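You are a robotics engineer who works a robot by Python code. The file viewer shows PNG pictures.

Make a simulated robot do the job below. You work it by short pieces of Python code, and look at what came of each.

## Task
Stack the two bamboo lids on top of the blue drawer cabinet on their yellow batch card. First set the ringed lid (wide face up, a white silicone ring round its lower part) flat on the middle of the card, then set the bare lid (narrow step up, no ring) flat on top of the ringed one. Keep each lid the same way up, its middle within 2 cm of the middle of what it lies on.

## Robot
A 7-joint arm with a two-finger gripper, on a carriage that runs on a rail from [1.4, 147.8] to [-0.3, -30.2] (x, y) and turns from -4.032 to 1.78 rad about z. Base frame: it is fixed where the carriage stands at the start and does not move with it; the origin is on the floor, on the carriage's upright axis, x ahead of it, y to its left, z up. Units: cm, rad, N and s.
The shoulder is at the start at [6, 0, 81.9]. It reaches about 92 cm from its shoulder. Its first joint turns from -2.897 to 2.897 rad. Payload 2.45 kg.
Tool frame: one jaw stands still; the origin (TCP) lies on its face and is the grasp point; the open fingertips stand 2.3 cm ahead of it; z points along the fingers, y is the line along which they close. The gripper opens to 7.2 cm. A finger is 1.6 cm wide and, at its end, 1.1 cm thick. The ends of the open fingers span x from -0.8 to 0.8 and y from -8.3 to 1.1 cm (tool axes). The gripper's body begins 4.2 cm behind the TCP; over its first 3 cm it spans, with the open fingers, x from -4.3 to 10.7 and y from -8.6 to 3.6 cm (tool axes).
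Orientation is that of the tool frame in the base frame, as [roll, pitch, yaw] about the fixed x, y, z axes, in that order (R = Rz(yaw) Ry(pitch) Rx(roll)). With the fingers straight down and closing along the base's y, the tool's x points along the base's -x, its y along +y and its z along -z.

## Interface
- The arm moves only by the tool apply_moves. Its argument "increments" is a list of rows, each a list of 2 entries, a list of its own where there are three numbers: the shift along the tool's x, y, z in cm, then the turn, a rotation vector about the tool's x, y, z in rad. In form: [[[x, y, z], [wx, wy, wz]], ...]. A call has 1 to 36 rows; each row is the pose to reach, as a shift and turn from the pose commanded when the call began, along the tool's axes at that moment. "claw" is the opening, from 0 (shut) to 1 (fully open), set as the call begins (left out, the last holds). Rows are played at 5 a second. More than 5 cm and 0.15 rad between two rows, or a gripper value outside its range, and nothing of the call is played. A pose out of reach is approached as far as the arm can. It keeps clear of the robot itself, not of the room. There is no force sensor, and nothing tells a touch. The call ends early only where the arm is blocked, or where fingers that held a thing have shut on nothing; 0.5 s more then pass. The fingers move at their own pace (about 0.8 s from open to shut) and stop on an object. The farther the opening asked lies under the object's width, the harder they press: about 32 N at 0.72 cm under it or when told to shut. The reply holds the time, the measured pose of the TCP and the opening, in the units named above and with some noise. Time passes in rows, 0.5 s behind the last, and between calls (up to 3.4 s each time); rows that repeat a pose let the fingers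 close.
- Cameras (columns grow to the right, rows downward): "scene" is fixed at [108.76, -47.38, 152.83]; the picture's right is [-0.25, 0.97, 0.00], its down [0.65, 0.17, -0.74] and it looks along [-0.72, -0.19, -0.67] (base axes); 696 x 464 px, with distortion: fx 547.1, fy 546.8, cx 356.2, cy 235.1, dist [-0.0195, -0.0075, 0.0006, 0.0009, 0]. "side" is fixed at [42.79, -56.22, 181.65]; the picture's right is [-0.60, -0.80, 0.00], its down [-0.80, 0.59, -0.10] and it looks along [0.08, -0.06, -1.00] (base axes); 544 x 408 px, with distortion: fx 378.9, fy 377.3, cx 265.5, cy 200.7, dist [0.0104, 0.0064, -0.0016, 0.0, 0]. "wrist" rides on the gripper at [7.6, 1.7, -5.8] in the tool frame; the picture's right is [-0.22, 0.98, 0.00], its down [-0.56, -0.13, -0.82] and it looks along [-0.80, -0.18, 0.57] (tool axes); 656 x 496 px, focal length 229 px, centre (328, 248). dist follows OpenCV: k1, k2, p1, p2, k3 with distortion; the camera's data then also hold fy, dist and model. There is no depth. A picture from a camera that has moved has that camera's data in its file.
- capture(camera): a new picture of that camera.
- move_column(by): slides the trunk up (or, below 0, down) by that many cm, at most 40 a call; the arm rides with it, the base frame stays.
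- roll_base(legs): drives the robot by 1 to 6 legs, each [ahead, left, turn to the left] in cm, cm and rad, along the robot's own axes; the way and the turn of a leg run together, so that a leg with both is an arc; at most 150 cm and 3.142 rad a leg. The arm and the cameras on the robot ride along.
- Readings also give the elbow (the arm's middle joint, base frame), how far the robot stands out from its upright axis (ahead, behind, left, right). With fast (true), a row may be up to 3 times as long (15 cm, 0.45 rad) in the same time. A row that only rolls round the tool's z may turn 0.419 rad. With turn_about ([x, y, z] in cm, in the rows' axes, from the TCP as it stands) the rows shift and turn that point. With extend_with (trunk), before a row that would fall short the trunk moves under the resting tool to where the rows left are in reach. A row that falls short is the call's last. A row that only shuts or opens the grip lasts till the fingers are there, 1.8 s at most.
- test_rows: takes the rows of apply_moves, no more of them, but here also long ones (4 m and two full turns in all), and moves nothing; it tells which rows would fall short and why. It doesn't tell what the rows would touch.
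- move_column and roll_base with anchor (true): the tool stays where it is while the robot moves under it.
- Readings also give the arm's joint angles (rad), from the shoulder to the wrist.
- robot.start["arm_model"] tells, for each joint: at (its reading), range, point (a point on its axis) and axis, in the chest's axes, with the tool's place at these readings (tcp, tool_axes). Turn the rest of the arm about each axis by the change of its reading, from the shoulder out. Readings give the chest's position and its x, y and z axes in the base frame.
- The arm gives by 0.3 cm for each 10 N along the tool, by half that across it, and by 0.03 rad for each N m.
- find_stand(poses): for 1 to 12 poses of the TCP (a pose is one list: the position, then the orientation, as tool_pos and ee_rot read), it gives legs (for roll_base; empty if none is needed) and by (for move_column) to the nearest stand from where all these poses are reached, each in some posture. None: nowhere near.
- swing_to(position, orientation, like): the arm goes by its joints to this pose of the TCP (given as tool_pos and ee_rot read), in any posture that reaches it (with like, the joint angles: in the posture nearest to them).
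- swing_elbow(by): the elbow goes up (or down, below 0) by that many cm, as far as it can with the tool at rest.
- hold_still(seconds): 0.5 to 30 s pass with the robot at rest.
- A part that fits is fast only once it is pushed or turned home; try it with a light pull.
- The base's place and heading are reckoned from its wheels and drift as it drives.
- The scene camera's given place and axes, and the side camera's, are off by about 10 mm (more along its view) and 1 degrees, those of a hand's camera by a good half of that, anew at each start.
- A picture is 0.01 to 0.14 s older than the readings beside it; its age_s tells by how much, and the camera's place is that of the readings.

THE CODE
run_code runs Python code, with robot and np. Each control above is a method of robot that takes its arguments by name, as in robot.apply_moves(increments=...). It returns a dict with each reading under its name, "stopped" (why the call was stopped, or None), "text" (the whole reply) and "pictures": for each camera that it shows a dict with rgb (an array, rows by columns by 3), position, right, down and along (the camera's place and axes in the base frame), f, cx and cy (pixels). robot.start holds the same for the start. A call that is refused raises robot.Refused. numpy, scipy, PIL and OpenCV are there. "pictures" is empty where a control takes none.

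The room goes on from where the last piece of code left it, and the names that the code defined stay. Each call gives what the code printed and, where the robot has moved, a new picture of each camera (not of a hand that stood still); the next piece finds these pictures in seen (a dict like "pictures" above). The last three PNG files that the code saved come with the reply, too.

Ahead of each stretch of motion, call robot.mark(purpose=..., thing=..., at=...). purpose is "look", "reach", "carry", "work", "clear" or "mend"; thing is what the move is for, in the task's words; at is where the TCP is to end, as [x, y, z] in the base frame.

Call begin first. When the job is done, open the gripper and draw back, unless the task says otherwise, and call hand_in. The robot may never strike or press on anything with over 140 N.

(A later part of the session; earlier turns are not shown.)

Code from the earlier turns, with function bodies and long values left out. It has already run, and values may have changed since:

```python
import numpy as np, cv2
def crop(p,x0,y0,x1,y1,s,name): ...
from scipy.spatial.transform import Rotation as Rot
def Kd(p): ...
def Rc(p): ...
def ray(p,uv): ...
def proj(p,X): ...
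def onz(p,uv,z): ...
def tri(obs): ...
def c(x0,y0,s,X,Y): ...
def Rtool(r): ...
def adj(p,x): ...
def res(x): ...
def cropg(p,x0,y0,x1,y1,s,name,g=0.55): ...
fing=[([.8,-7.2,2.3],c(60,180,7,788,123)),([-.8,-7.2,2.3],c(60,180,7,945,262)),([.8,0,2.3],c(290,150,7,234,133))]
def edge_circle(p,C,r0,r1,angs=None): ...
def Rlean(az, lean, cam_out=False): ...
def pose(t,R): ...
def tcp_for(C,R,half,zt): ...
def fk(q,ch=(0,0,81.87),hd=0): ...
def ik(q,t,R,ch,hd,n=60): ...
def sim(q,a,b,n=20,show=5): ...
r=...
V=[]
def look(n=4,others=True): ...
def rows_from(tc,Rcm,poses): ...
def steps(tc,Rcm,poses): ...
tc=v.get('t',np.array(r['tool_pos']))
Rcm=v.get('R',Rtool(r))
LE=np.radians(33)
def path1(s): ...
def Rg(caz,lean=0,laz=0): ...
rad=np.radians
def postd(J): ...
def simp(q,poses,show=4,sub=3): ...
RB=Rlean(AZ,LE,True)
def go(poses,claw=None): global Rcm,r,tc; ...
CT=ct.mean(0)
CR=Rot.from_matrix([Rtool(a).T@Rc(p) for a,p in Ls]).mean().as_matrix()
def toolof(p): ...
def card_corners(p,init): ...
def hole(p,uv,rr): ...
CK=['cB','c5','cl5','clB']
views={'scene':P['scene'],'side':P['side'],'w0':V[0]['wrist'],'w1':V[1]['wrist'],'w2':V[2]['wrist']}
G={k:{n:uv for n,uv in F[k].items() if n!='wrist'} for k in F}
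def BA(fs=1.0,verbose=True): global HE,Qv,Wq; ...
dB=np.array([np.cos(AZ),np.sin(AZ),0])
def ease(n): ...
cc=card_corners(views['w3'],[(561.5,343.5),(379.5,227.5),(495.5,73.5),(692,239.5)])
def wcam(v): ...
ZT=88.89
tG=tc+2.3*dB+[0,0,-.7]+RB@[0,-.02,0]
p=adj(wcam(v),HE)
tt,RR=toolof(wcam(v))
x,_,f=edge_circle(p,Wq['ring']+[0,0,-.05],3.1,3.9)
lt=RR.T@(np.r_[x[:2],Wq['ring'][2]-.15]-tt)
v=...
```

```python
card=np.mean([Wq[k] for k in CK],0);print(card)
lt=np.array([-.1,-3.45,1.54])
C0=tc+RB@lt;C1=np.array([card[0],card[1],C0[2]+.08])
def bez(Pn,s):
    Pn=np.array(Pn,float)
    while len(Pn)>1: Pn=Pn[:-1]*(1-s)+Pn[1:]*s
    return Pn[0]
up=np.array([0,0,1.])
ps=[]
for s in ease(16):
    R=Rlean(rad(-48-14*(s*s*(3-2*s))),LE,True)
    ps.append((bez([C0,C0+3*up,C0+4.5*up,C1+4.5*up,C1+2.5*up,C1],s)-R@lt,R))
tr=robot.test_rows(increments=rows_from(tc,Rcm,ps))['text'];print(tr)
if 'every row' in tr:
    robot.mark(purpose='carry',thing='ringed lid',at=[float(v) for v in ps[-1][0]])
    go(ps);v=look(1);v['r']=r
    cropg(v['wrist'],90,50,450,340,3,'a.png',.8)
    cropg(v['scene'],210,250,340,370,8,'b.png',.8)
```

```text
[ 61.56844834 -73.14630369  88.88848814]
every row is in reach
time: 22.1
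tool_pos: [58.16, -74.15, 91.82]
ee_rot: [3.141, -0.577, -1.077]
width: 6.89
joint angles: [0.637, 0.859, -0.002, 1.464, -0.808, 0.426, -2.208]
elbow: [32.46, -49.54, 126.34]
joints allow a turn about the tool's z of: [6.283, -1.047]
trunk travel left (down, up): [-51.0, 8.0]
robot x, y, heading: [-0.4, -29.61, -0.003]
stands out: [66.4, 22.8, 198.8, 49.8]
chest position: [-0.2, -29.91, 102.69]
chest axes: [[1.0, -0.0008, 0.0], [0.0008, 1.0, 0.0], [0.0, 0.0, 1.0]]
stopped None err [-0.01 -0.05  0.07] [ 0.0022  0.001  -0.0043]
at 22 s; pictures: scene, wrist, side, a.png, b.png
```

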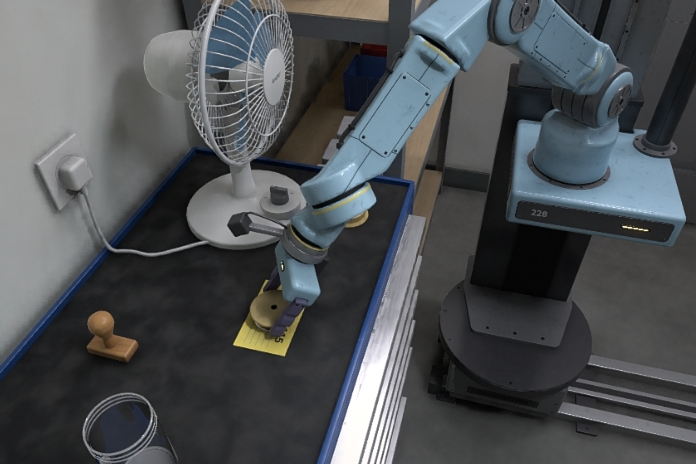

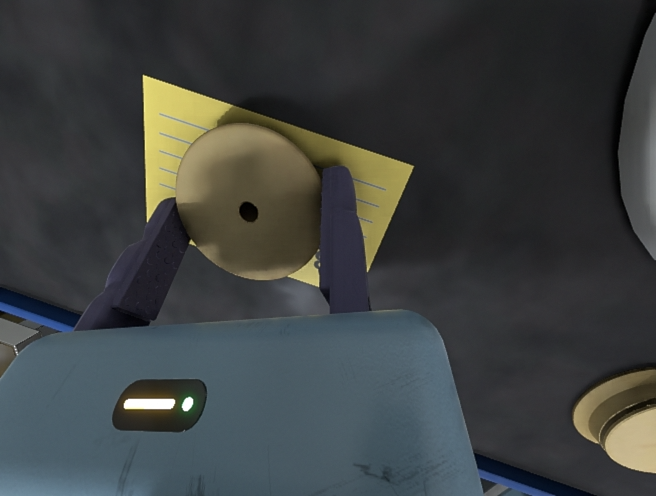

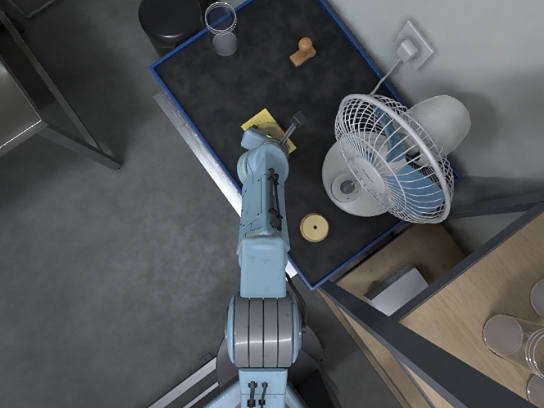

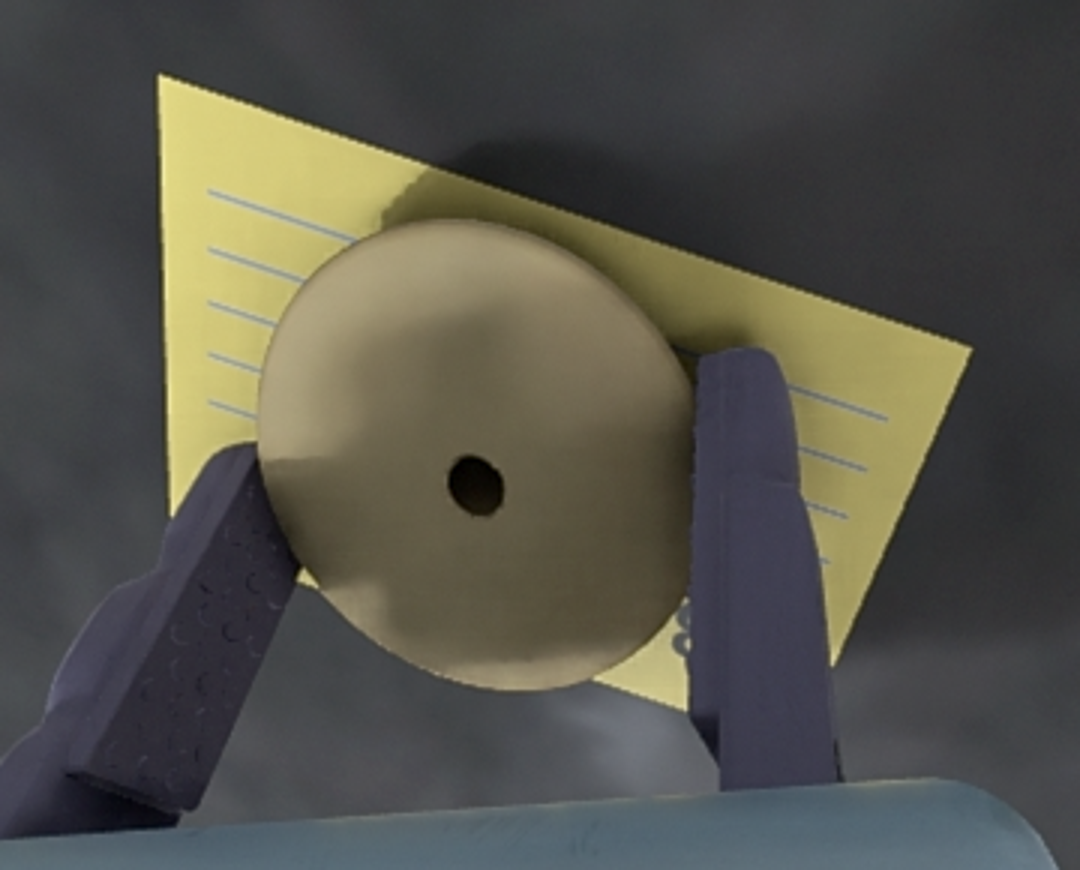

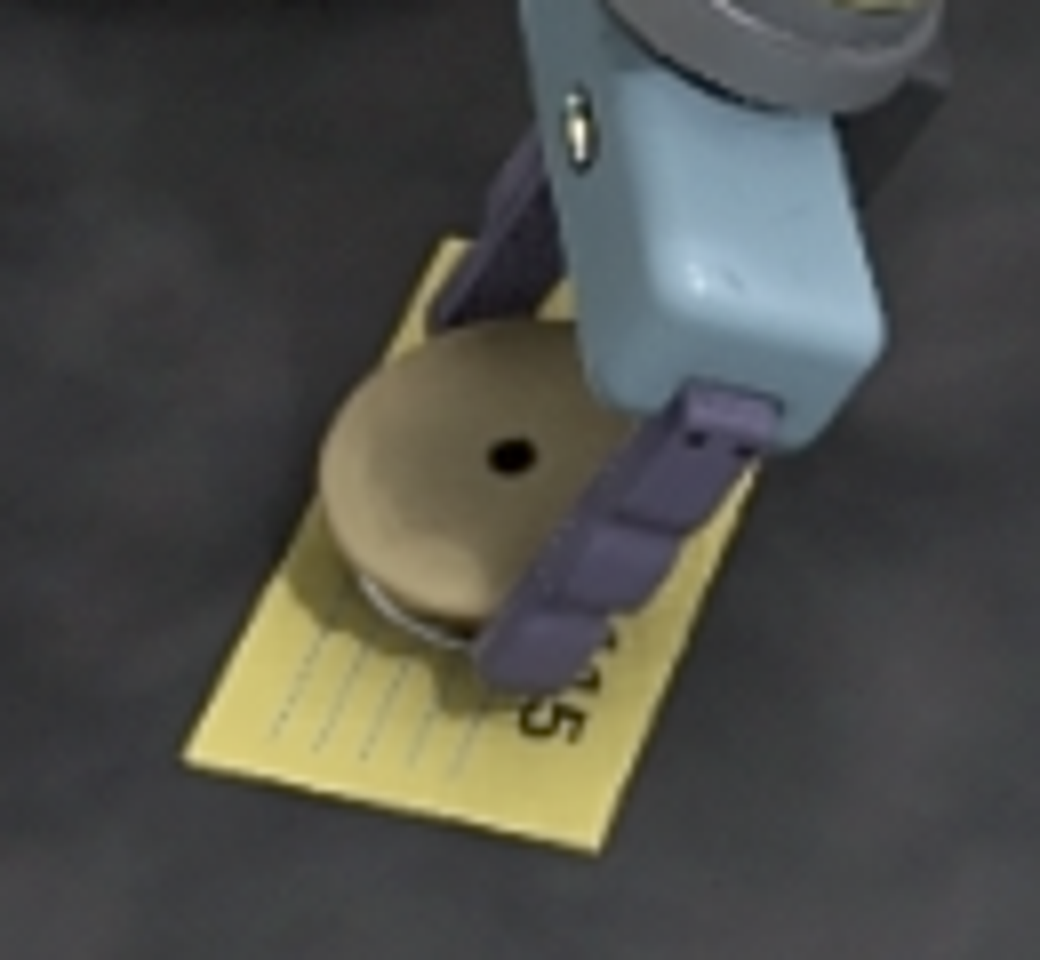

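```python
p=adj(wcam(v),HE)
print('lid',onz(p,c(90,50,3,476,485),90.6),onz(Qv['scene'],c(210,250,8,512,456),90.6),'card',card)
print('corners',onz(p,c(90,50,3,158,73),ZT),onz(p,c(90,50,3,974,349),ZT))
print('fan rim',[np.round(onz(Qv['side'],c(130,0,3,*x),116),1) for x in((650,290),(945,660),(615,385),(630,440),(780,640))],Wq['hub'])
bare=Wq['bare'].copy()
x,_,f=edge_circle(Qv['scene'],bare,2.6,3.3,np.linspace(rad(150),rad(240),20));print(x)
LE2=rad(25);AZ2=rad(-110);R2=Rlean(AZ2,LE2,True);d2=np.array([np.cos(AZ2),np.sin(AZ2),0])
t2=np.array([bare[0],bare[1],90.45])-R2@[0,-3.4,1.9];t2pre=t2-3*d2+3.5*up
dC=np.array([np.cos(rad(-62)),np.sin(rad(-62)),0])
ta=tc+Rcm@[0,.13,0]-.05*up
pb=[]
for s in ease(20):
    w=np.clip((s-.15)/.85,0,1)
    pb.append((bez([ta,ta-5*dC+3*up,ta-11*dC+6*up,t2pre+[9,1,1],t2pre],s),Rlean(rad(-62)+(AZ2-rad(-62))*w,LE+(LE2-LE)*w,True)))
for t,R in pb: print(np.round(t,1),'cam',np.round(t+R@[10.7,1.9,-5.4],1),'tips',np.round(t+R@[-.8,0,2.3],1),np.round(t+R@[-.8,-7.2,2.3],1),'lid y',np.round((R.T@(C1-t))[1],2))
print(steps(tc,Rcm,pb),robot.test_rows(increments=rows_from(tc,Rcm,pb+[(t2,R2)]))['text'])
simp(np.array(r['joint angles']),pb+[(t2,R2)],show=3)
cropg(v['wrist'],556,350,656,490,7,'a.png',.8)
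```

```text
lid [ 61.66219206 -73.09190542  90.6       ] [ 61.38878655 -73.11951129  90.6       ] card [ 61.56844834 -73.14630369  88.88848814]
corners [ 68.07238615 -76.93346495  88.89      ] [ 55.35537764 -77.06507371  88.89      ]
fan rim [array([ 53.6, -83.8, 116. ]), array([ 26.3, -83.9, 116. ]), array([ 50.3, -78.7, 116. ]), array([ 47.2, -77.4, 116. ]), array([ 32.8, -77.1, 116. ])] [ 40.37606165 -78.19252529 115.73413917]
[ 36.96903759 -68.6499592    2.91296675]
[ 58.  -74.   91.8] cam [ 59.1 -80.3 102.1] tips [ 58.3 -74.5  89.4] [ 64.6 -71.2  89.4] lid y -3.58
[ 57.8 -73.7  92. ] cam [ 58.9 -79.9 102.4] tips [ 58.1 -74.2  89.7] [ 64.4 -70.8  89.7] lid y -3.58
[ 57.5 -73.1  92.4] cam [ 58.6 -79.3 102.8] tips [ 57.7 -73.6  90.1] [ 64.1 -70.2  90.1] lid y -3.59
[ 57.  -72.3  92.9] cam [ 58.2 -78.5 103.3] tips [ 57.3 -72.8  90.6] [ 63.7 -69.4  90.6] lid y -3.61
[ 56.4 -71.3  93.5] cam [ 57.6 -77.6 103.9] tips [ 56.7 -71.9  91.2] [ 63.1 -68.5  91.2] lid y -3.7
[ 55.7 -70.3  94.2] cam [ 56.5 -76.7 104.4] tips [ 55.9 -70.8  91.8] [ 62.5 -67.8  91.8] lid y -4.17
[ 54.8 -69.1  94.8] cam [ 55.2 -75.7 105. ] tips [ 55.  -69.6  92.4] [ 61.7 -67.1  92.4] lid y -4.96
[ 53.6 -68.   95.3] cam [ 53.6 -74.7 105.5] tips [ 53.8 -68.5  93. ] [ 60.7 -66.4  93. ] lid y -6.15
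[ 52.2 -66.9  95.8] cam [ 51.8 -73.7 105.9] tips [ 52.3 -67.4  93.4] [ 59.4 -65.8  93.4] lid y -7.77
[ 50.6 -65.9  96.2] cam [ 49.7 -72.8 106.2] tips [ 50.7 -66.4  93.8] [ 57.8 -65.4  93.8] lid y -9.81
[ 48.8 -65.1  96.4] cam [ 47.4 -72.  106.3] tips [ 48.8 -65.5  94. ] [ 56. -65.  94.] lid y -12.18
[ 46.8 -64.5  96.5] cam [ 44.9 -71.3 106.3] tips [ 46.8 -64.9  94.1] [ 54.  -64.9  94.1] lid y -14.78
[ 44.7 -64.   96.5] cam [ 42.3 -70.9 106.3] tips [ 44.7 -64.4  94.1] [ 51.9 -64.9  94.1] lid y -17.45
[ 42.6 -63.8  96.4] cam [ 39.8 -70.5 106.1] tips [ 42.6 -64.1  94. ] [ 49.7 -65.1  94. ] lid y -20.03
[ 40.6 -63.6  96.2] cam [ 37.4 -70.3 105.8] tips [ 40.6 -63.9  93.8] [ 47.7 -65.3  93.8] lid y -22.37
[ 38.8 -63.6  96.1] cam [ 35.2 -70.2 105.6] tips [ 38.8 -63.9  93.7] [ 45.8 -65.7  93.7] lid y -24.36
[ 37.3 -63.7  95.9] cam [ 33.4 -70.2 105.4] tips [ 37.2 -63.9  93.5] [ 44.1 -66.   93.5] lid y -25.94
[ 36.1 -63.8  95.8] cam [ 32.  -70.2 105.2] tips [ 36.1 -64.   93.4] [ 42.9 -66.3  93.4] lid y -27.08
[ 35.4 -63.8  95.7] cam [ 31.1 -70.2 105.1] tips [ 35.3 -64.1  93.3] [ 42.1 -66.5  93.3] lid y -27.77
[ 35.1 -63.9  95.7] cam [ 30.8 -70.2 105.1] tips [ 35.1 -64.1  93.2] [ 41.8 -66.6  93.2] lid y -28.01
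(np.float64(2.1286987312227437), 0.07468920436131557) every row is in reach
   3 [ 0.62  0.82 -0.02  1.52 -0.81  0.41 -2.18] 0.0 elb [ 32. -49. 127.] wr [ 53. -64. 108.] post 17.5
   6 [ 0.55  0.74 -0.08  1.62 -0.81  0.42 -2.09] 0.0 elb [ 31. -46. 130.] wr [ 52. -61. 109.] post 19.4
   9 [ 0.45  0.66 -0.17  1.74 -0.78  0.52 -1.93] 0.0 elb [ 31. -42. 132.] wr [ 50. -58. 111.] post 21.6
   12 [ 0.38  0.58 -0.25  1.88 -0.76  0.58 -1.78] 0.0 elb [ 29. -40. 135.] wr [ 47. -56. 113.] post 21.9
   15 [ 0.38  0.51 -0.31  2.02 -0.73  0.57 -1.65] 0.0 elb [ 27. -39. 136.] wr [ 42. -56. 112.] post 20.1
   18 [ 0.4   0.48 -0.35  2.11 -0.71  0.55 -1.59] 0.0 elb [ 26. -40. 137.] wr [ 39. -56. 112.] post 17.4
   21 [ 0.47  0.57 -0.37  2.11 -0.7   0.42 -1.56] 0.0 elb [ 27. -43. 135.] wr [ 37. -59. 109.] post 15.2
at 22 s; pictures: scene, wrist, side, a.png
```

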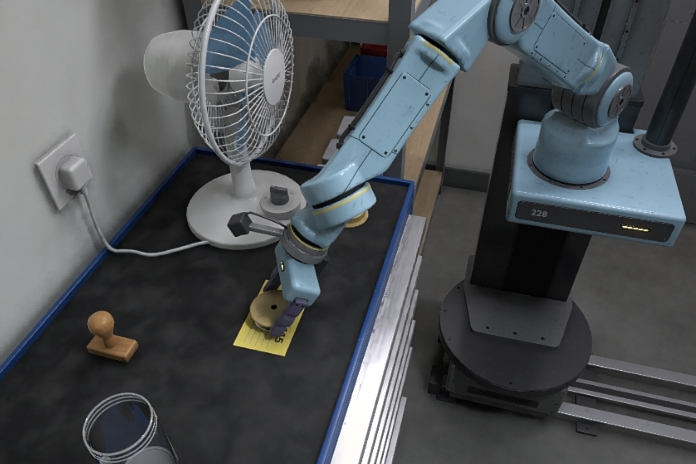

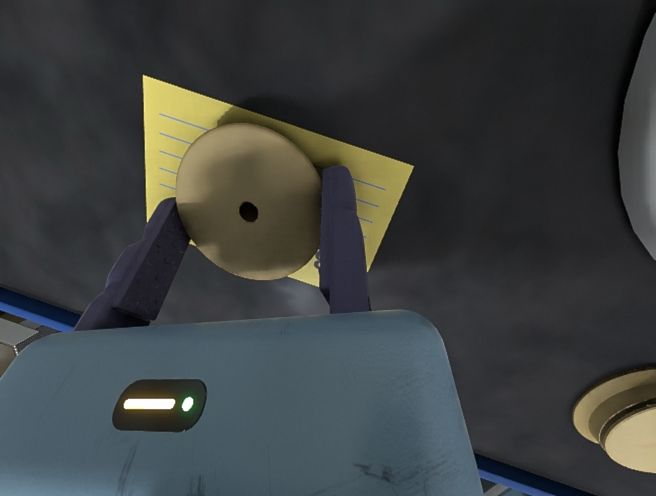

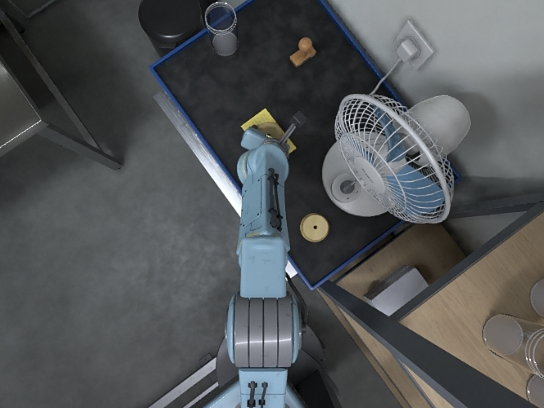

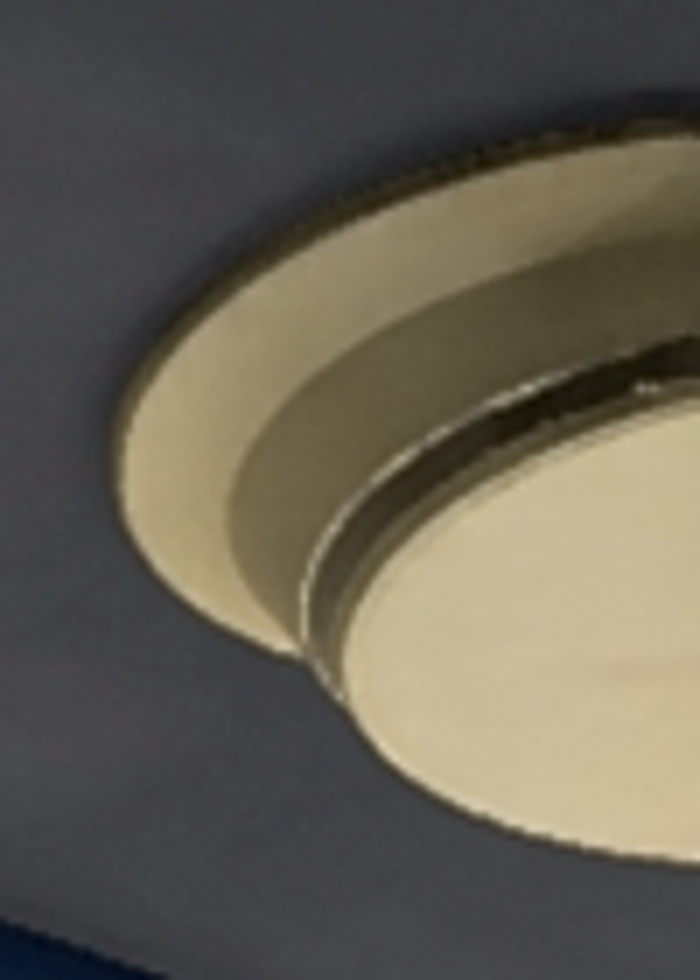

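```python
robot.mark(purpose='clear',thing='ringed lid',at=[float(v) for v in pb[4][0]])
go([(tc,Rcm),(ta,Rcm)]+pb[:5],claw=1.0)
if not r['stopped'] and r['width']>7.1:
    robot.mark(purpose='reach',thing='bare lid',at=[float(v) for v in t2])
    go(pb[5:])
v=look(2);v['r']=r
cropg(v['wrist'],130,0,430,260,4,'a.png',.8)
cropg(v['scene'],210,250,340,370,8,'b.png',.8)
```

```text
time: 24.0
tool_pos: [56.35, -71.38, 93.41]
ee_rot: [3.14, -0.579, -1.085]
width: 7.2
joint angles: [0.585, 0.773, -0.051, 1.592, -0.819, 0.386, -2.131]
elbow: [31.54, -46.96, 129.44]
joints allow a turn about the tool's z of: [6.283, -1.047]
trunk travel left (down, up): [-51.0, 8.0]
robot x, y, heading: [-0.4, -29.61, -0.003]
stands out: [64.9, 22.8, 198.8, 47.1]
chest position: [-0.2, -29.92, 102.69]
chest axes: [[1.0, -0.0008, 0.0], [0.0008, 1.0, 0.0001], [0.0, -0.0001, 1.0]]
stopped None err [-0.09 -0.04 -0.11] [ 0.0002  0.0041 -0.0027]
time: 27.5
tool_pos: [35.08, -63.79, 95.65]
ee_rot: [3.138, -0.441, -1.92]
width: 7.2
joint angles: [0.421, 0.475, -0.346, 2.124, -0.723, 0.55, -1.569]
elbow: [25.13, -40.15, 136.96]
joints allow a turn about the tool's z of: [6.283, -1.745]
trunk travel left (down, up): [-51.0, 8.0]
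robot x, y, heading: [-0.4, -29.61, -0.003]
stands out: [44.6, 22.8, 198.8, 39.9]
chest position: [-0.2, -29.9, 102.69]
chest axes: [[1.0, -0.0008, 0.0], [0.0008, 1.0, -0.0001], [0.0, 0.0001, 1.0]]
stopped None err [-0.06  0.08 -0.02] [-0.0037  0.0047  0.0001]
at 27 s; pictures: scene, wrist, side, a.png, b.png
```

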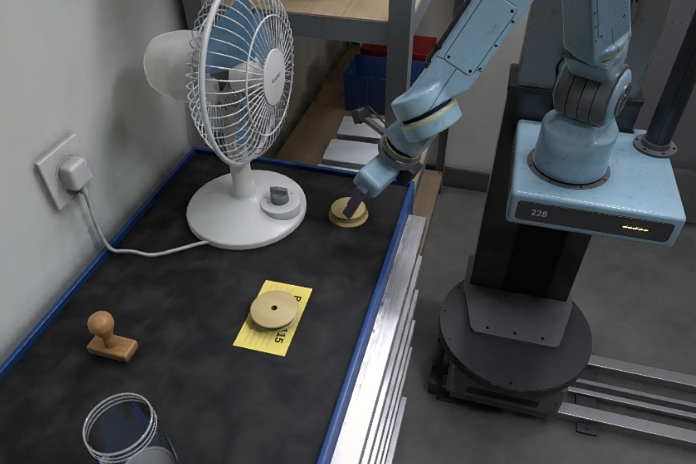

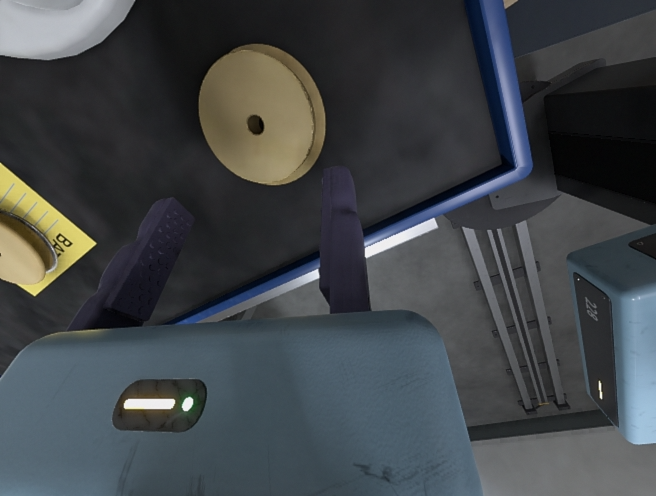

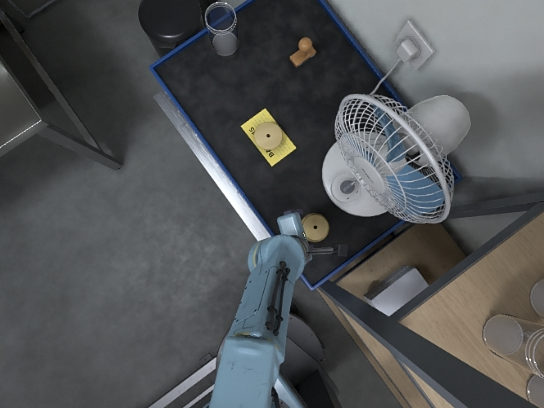

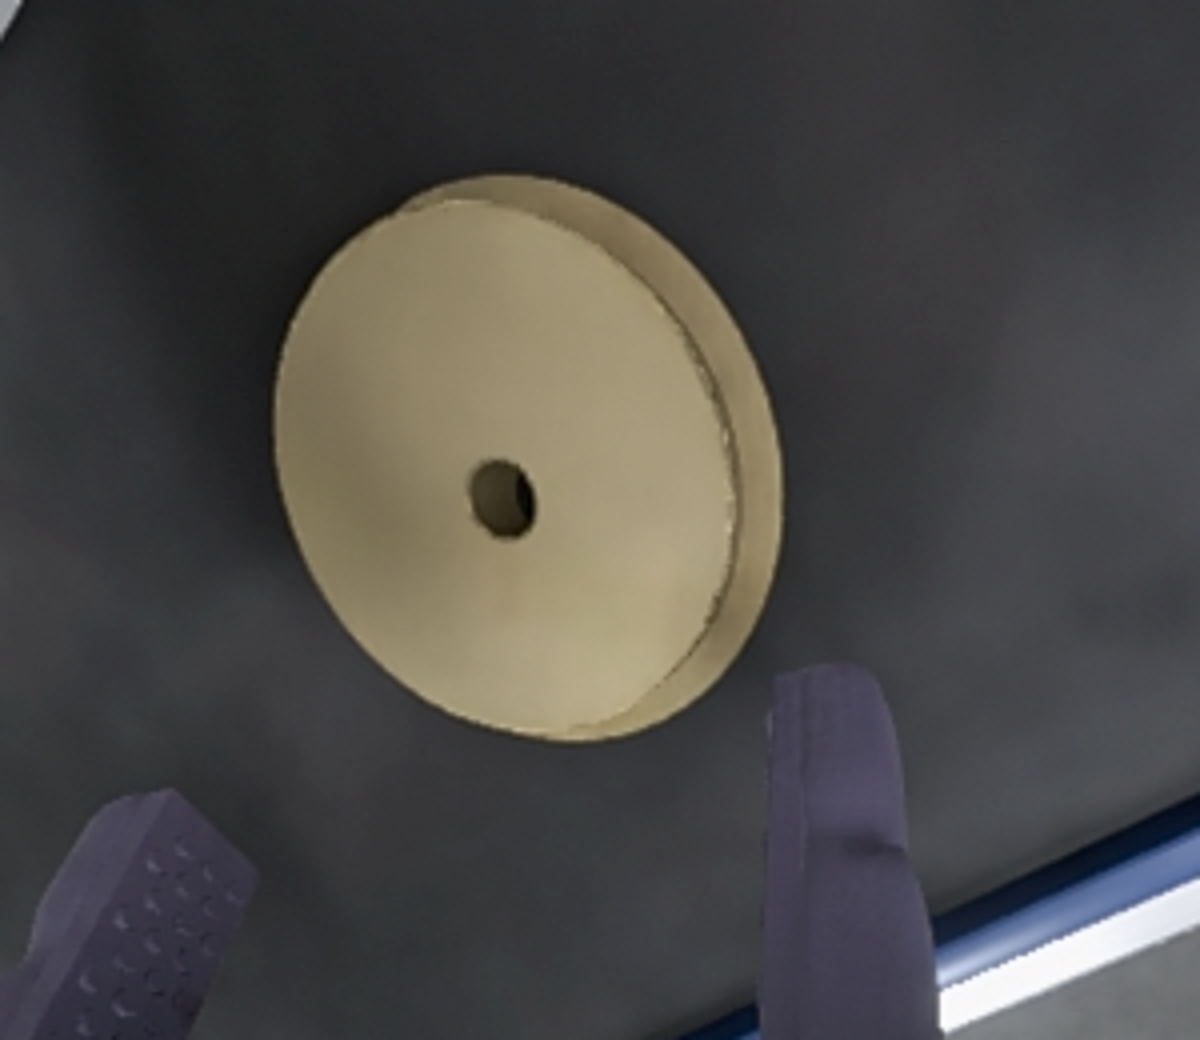

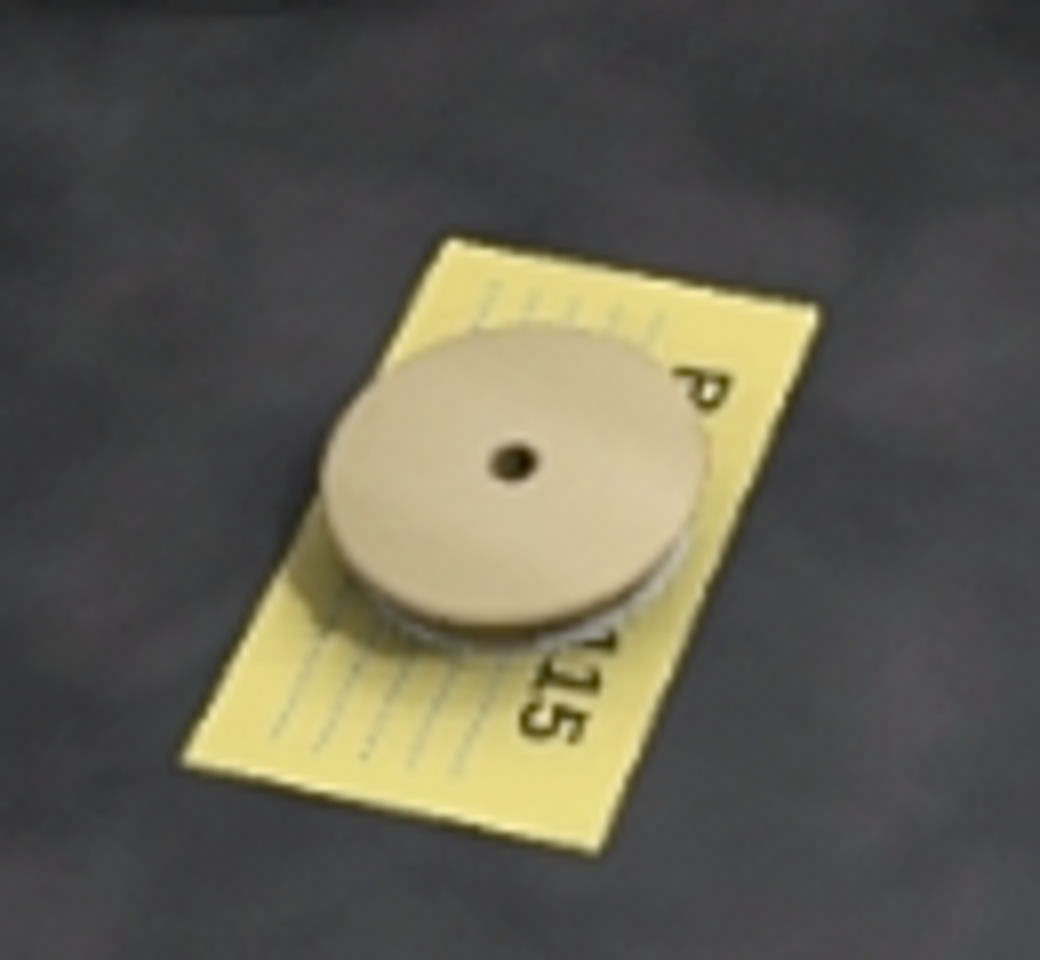

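```python
views['w4']=wcam(v)
G['bare']['w4']=c(130,0,4,503,499);G['cB']['w4']=np.array([97,243.7]);G['c5']['w4']=np.array([33.5,296.3])
G['ring2']=dict(scene=c(210,250,8,513,463),side=hole(v['side'],np.array([268.5,136]),3.5))
BA(1);print(Wq['ring2'])
p=adj(views['w4'],HE)
print('hole',onz(p,G['bare']['w4'],Wq['bare'][2]))
for X in[(275,420),(320,615),(480,728),(700,640),(730,480),(640,280),(460,201),(330,255)]:
    print(round(np.linalg.norm(onz(p,c(130,0,4,*X),Wq['bare'][2])-onz(p,G['bare']['w4'],Wq['bare'][2])),2),end=' ')
print('ringed at',onz(Qv['scene'],G['ring2']['scene'],Wq['ring'][2]),onz(Qv['side'],G['ring2']['side'],Wq['ring'][2]),np.mean([Wq[k] for k in CK],0))
```

```text
cost 23.74671538544797
[[-0.782  0.354  1.542 -0.007 -0.005 -0.   ]
 [ 0.772 -0.265  0.883  0.001  0.009 -0.   ]
 [ 0.026  0.624  0.894 -0.001 -0.006 -0.003]
 [-0.013 -0.004 -0.001  0.    -0.     0.   ]
 [ 0.034  0.009  0.02  -0.001  0.001  0.001]
 [-0.049 -0.066  0.007  0.001 -0.    -0.001]
 [ 0.04   0.047 -0.016 -0.     0.001  0.   ]
 [-0.014  0.005 -0.018 -0.    -0.002  0.   ]]
ring [ 75.37 -68.91  90.56]
bare [ 37.02 -68.62  90.69]
cB [ 55.1  -69.34  88.87]
c5 [ 67.94 -69.26  88.87]
cl5 [ 67.98 -76.92  88.87]
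clB [ 55.15 -77.04  88.87]
fing [array([ 0. , -0.6]), array([1. , 2.2]), array([-0.7, -0.8])] cam [ 6.39466266  1.54084982 -5.7352433 ]
scene [ 75.41 -68.84   3.48] D 6.95 72
side [ 75.29 -68.87   3.49] D 6.99 72
w0 [ 75.26 -68.89   3.53] D 7.06 71
w1 [ 75.24 -68.86   3.51] D 7.01 70
w2 [ 75.32 -68.91   3.48] D 6.96 67
w3 [ 75.3  -68.93   3.44] D 6.89 57
Traceback (most recent call last):
  File "code25", line 5, in <module>
    BA(1);print(Wq['ring2'])
    ~~^^^
  File "code17", line 66, in BA
    x,_,f=edge_circle(Qv[n],Wq['ring'],3.1,3.9);print(n,np.round(x,2),'D',round(2*x[2],2),len(f))
          ~~~~~~~~~~~^^^^^^^^^^^^^^^^^^^^^^^^^^
  File "code7", line 21, in edge_circle
    s=least_squares(lambda q:np.hypot(*(pts[:,:2]-q[:2]).T)-q[2],[C[0],C[1],3.4],loss='cauchy',f_scale=.03)
  File "code7", line 21, in <lambda>
    s=least_squares(lambda q:np.hypot(*(pts[:,:2]-q[:2]).T)-q[2],[C[0],C[1],3.4],loss='cauchy',f_scale=.03)
                                        ~~~^^^^^^
IndexError: too many indices for array: array is 1-dimensional, but 2 were indexed
at 27 s; pictures: none, as the robot has not moved
```

```python
print(Wq['ring2'])
p=adj(views['w4'],HE)
print('hole',onz(p,G['bare']['w4'],Wq['bare'][2]))
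for X in[(275,420),(320,615),(480,728),(700,640),(730,480),(640,280),(460,201),(330,255)]:
    print(round(np.linalg.norm(onz(p,c(130,0,4,*X),Wq['bare'][2])-onz(p,G['bare']['w4'],Wq['bare'][2])),2),end=' ')
print('ringed at',onz(Qv['scene'],G['ring2']['scene'],Wq['ring'][2]),onz(Qv['side'],G['ring2']['side'],Wq['ring'][2]),np.mean([Wq[k] for k in CK],0))
# profile of the bare lid from the oblique wrist picture at the card
p6=adj(wcam(V[6]),HE)
def hit(uv,rr):
    o,d=ray(p6,uv);a=d[:2]@d[:2];b=2*d[:2]@(o[:2]-Wq['bare'][:2]);cc=np.sum((o[:2]-Wq['bare'][:2])**2)-rr*rr
    return (o+d*(-b-np.sqrt(b*b-4*a*cc))/2/a)[2]
for nm,X,rr in(('foot',(400,180),3.48),('flange top',(410,200),3.48),('step foot',(470,288),2.92),('groove low',(520,392),2.92),('groove top',(545,422),2.92),('top',(560,450),2.9)):
    print(nm,round(hit(c(556,350,7,*X),rr),2))
```

```text
[ 61.53659769 -73.02464968  90.61230053]
hole [ 36.98534111 -68.5973794   90.69249769]
2.94 3.18 3.03 2.97 2.94 2.96 2.93 2.98 ringed at [ 61.502655   -73.05200192  90.56047278] [ 61.54642779 -73.02071453  90.56047278] [ 61.54482137 -73.13997366  88.86948961]
foot 88.92
flange top 89.07
step foot 89.42
groove low 90.11
groove top 90.31
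top 90.47
at 27 s; pictures: none, as the robot has not moved
```

```python
bare=np.array([37.02,-68.58,90.31])
t2=bare+.15*d2-R2@[0,-3.3,1.9]
print(t2,t2+R2@[-.8,0,2.3])
robot.mark(purpose='reach',thing='bare lid',at=[float(v) for v in t2])
t_=tc.copy()
go([(bez([t_,t2-.7*d2+1.7*up,t2],s),R2) for s in ease(7)]);v=look(1);v['r']=r
cropg(v['wrist'],130,70,400,330,4,'a.png',.8)
p=adj(wcam(v),HE);tt,RR=toolof(wcam(v))
uv=hole(p,proj(p,[37.02,-68.58,90.66])[0],14);lt=RR.T@(onz(p,uv,90.66)-tt);print(uv,lt)
if not r['stopped'] and abs(lt[0])<.4 and np.linalg.norm(np.array(r['tool_pos'])-tc)<.25:
    go([(tc,R2)]*2,claw=0.68);v=look(1);v['r']=r
    cropg(v['wrist'],130,70,400,330,4,'b.png',.8)
cropg(v['scene'],305,170,405,250,9,'c.png',.8)
```

```text
[ 34.14234485 -66.83773802  92.0319848 ] [ 34.05787416 -67.06981933  89.60938228]
time: 29.1
tool_pos: [34.12, -66.89, 92.02]
ee_rot: [3.138, -0.441, -1.92]
width: 7.2
joint angles: [0.487, 0.576, -0.356, 2.103, -0.717, 0.429, -1.545]
elbow: [27.67, -42.97, 135.02]
joints allow a turn about the tool's z of: [6.283, -1.745]
trunk travel left (down, up): [-51.0, 8.0]
robot x, y, heading: [-0.4, -29.61, -0.003]
stands out: [43.6, 22.8, 198.8, 42.9]
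chest position: [-0.2, -29.91, 102.69]
chest axes: [[1.0, -0.0008, 0.0], [0.0008, 1.0, 0.0001], [0.0, -0.0001, 1.0]]
stopped None err [-0.02 -0.05 -0.01] [-0.0037  0.0047  0.0001]
[251.76517501 204.46819463] [ 0.17887273 -3.3401675   1.57728906]
time: 30.1
tool_pos: [34.14, -66.88, 92.04]
ee_rot: [-3.139, -0.44, -1.92]
width: 5.93
joint angles: [0.487, 0.574, -0.356, 2.103, -0.717, 0.426, -1.543]
elbow: [27.67, -42.97, 135.02]
joints allow a turn about the tool's z of: [6.283, -1.745]
trunk travel left (down, up): [-51.0, 8.0]
robot x, y, heading: [-0.4, -29.61, -0.003]
stands out: [43.6, 22.8, 198.8, 42.9]
chest position: [-0.2, -29.91, 102.69]
chest axes: [[1.0, -0.0008, 0.0], [0.0008, 1.0, 0.0], [0.0, 0.0, 1.0]]
stopped None err [-0.   -0.04  0.01] [0.0025 0.0037 0.0001]
at 30 s; pictures: scene, wrist, side, a.png, b.png, c.png
```

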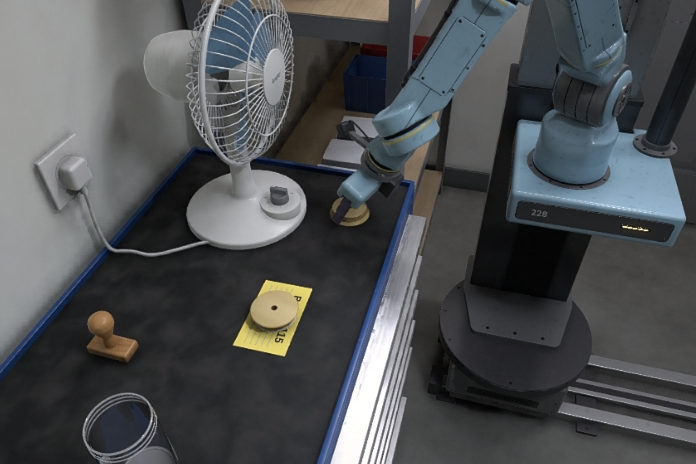

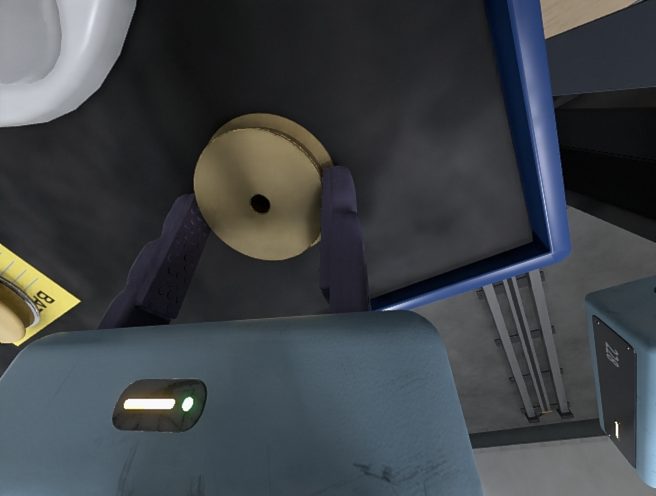

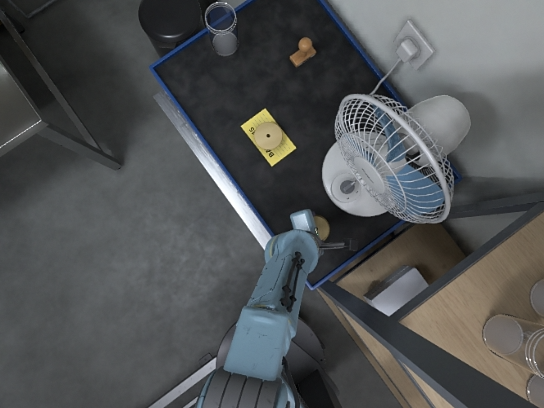

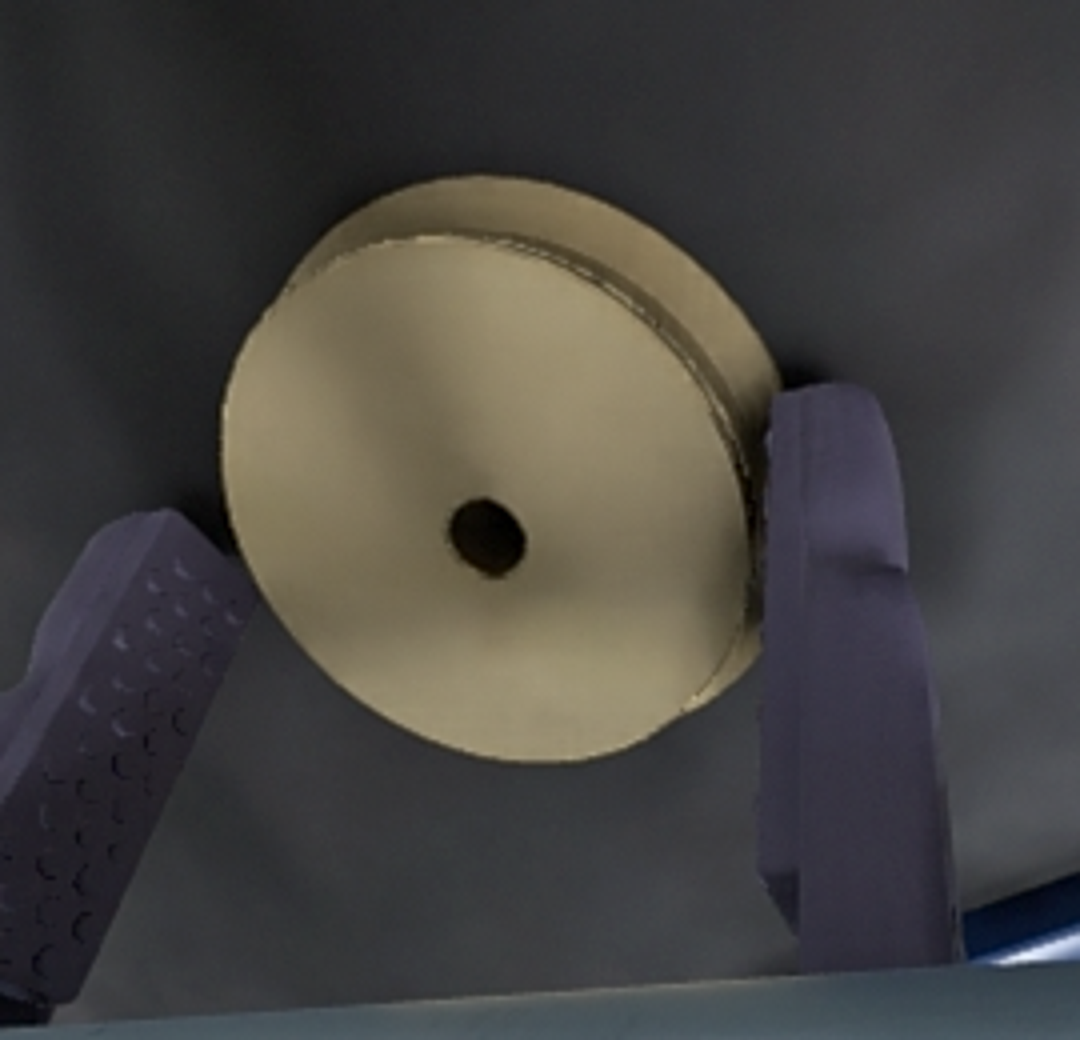

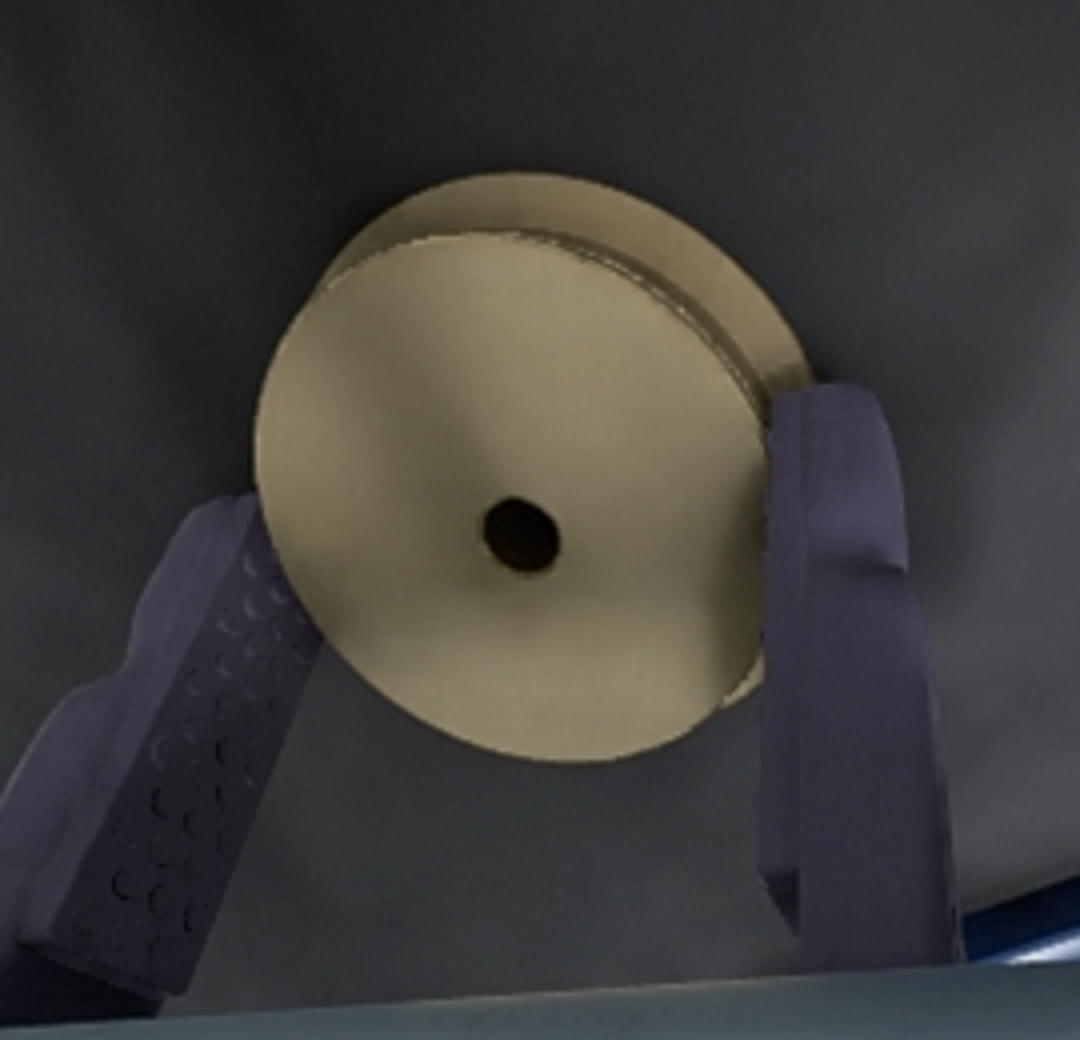

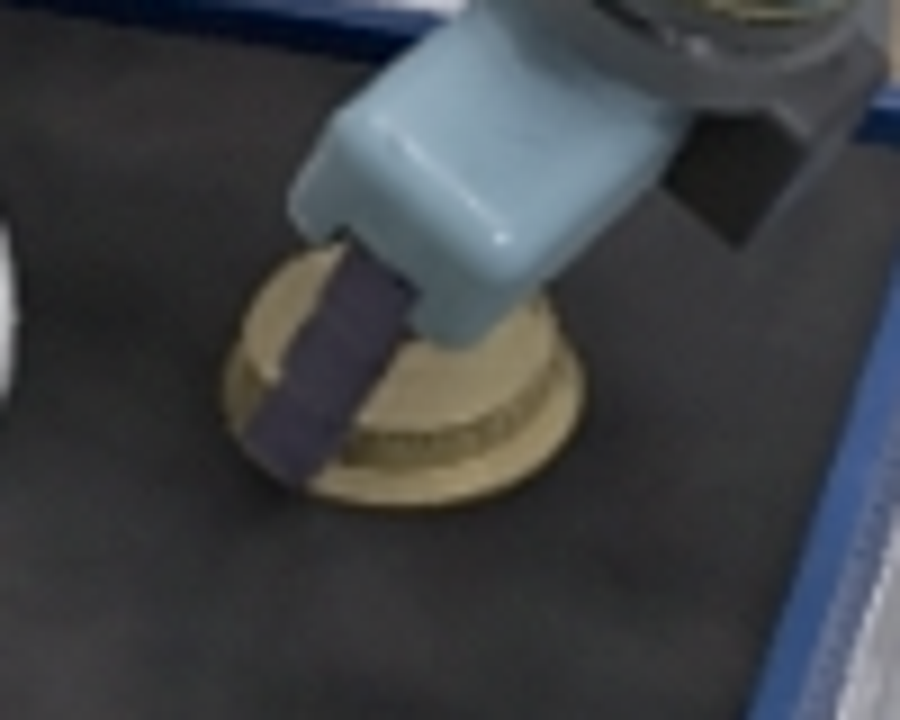

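```python
lt=np.array([.16,-2.97,1.58])
C0=tc+R2@lt;C1=np.array([61.53,-73.04,C0[2]+1.66])
ps=[]
for s in ease(20):
    R=Rlean(rad(-110+35*(s*s*(3-2*s))),LE2,True)
    ps.append((bez([C0,C0+3*up,C0+[3,1.5,5.2],C1+[-2,4,3.6],C1+2.5*up,C1],s)-R@lt,R))
prof=np.array([[0,-77.2],[7.3,-77.3],[10.3,-78.7],[12.6,-81],[13.7,-83.8]]);prof=np.vstack([np.linspace(a,b,10) for a,b in zip(prof,prof[1:])])
def fand(X): return np.min(np.hypot(prof[:,0]-np.hypot(X[0]-40,X[2]-116),prof[:,1]-X[1]))
dm=min(fand(t+R@X) for t,R in ps for X in([10.7,1.9,-5.4],[10,3.5,-8.5],[10,0,-8.5]));print('fan gap',dm)
tr=robot.test_rows(increments=rows_from(tc,Rcm,ps))['text'];print(tr)
if 'every row' in tr and dm>2.5:
    robot.mark(purpose='carry',thing='bare lid',at=[float(v) for v in ps[-1][0]])
    go(ps);v=look(1);v['r']=r
    cropg(v['wrist'],130,70,400,330,4,'a.png',.8)
    cropg(v['scene'],210,250,340,370,8,'b.png',.8)
```

```text
fan gap 3.18878959902067
every row is in reach
time: 34.3
tool_pos: [58.49, -72.99, 93.92]
ee_rot: [-3.14, -0.435, -1.306]
width: 5.93
joint angles: [0.639, 0.869, 0.047, 1.323, -0.712, 0.777, -2.295]
elbow: [32.48, -49.58, 125.96]
joints allow a turn about the tool's z of: [6.283, -0.873]
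trunk travel left (down, up): [-51.0, 8.0]
robot x, y, heading: [-0.4, -29.61, -0.003]
stands out: [66.3, 22.8, 198.8, 50.1]
chest position: [-0.22, -29.89, 102.7]
chest axes: [[1.0, -0.0008, 0.0002], [0.0008, 1.0, -0.0002], [-0.0002, 0.0002, 1.0]]
stopped None err [0.04 0.03 0.23] [ 0.0029 -0.0013 -0.0027]
at 34 s; pictures: scene, wrist, side, a.png, b.png
```

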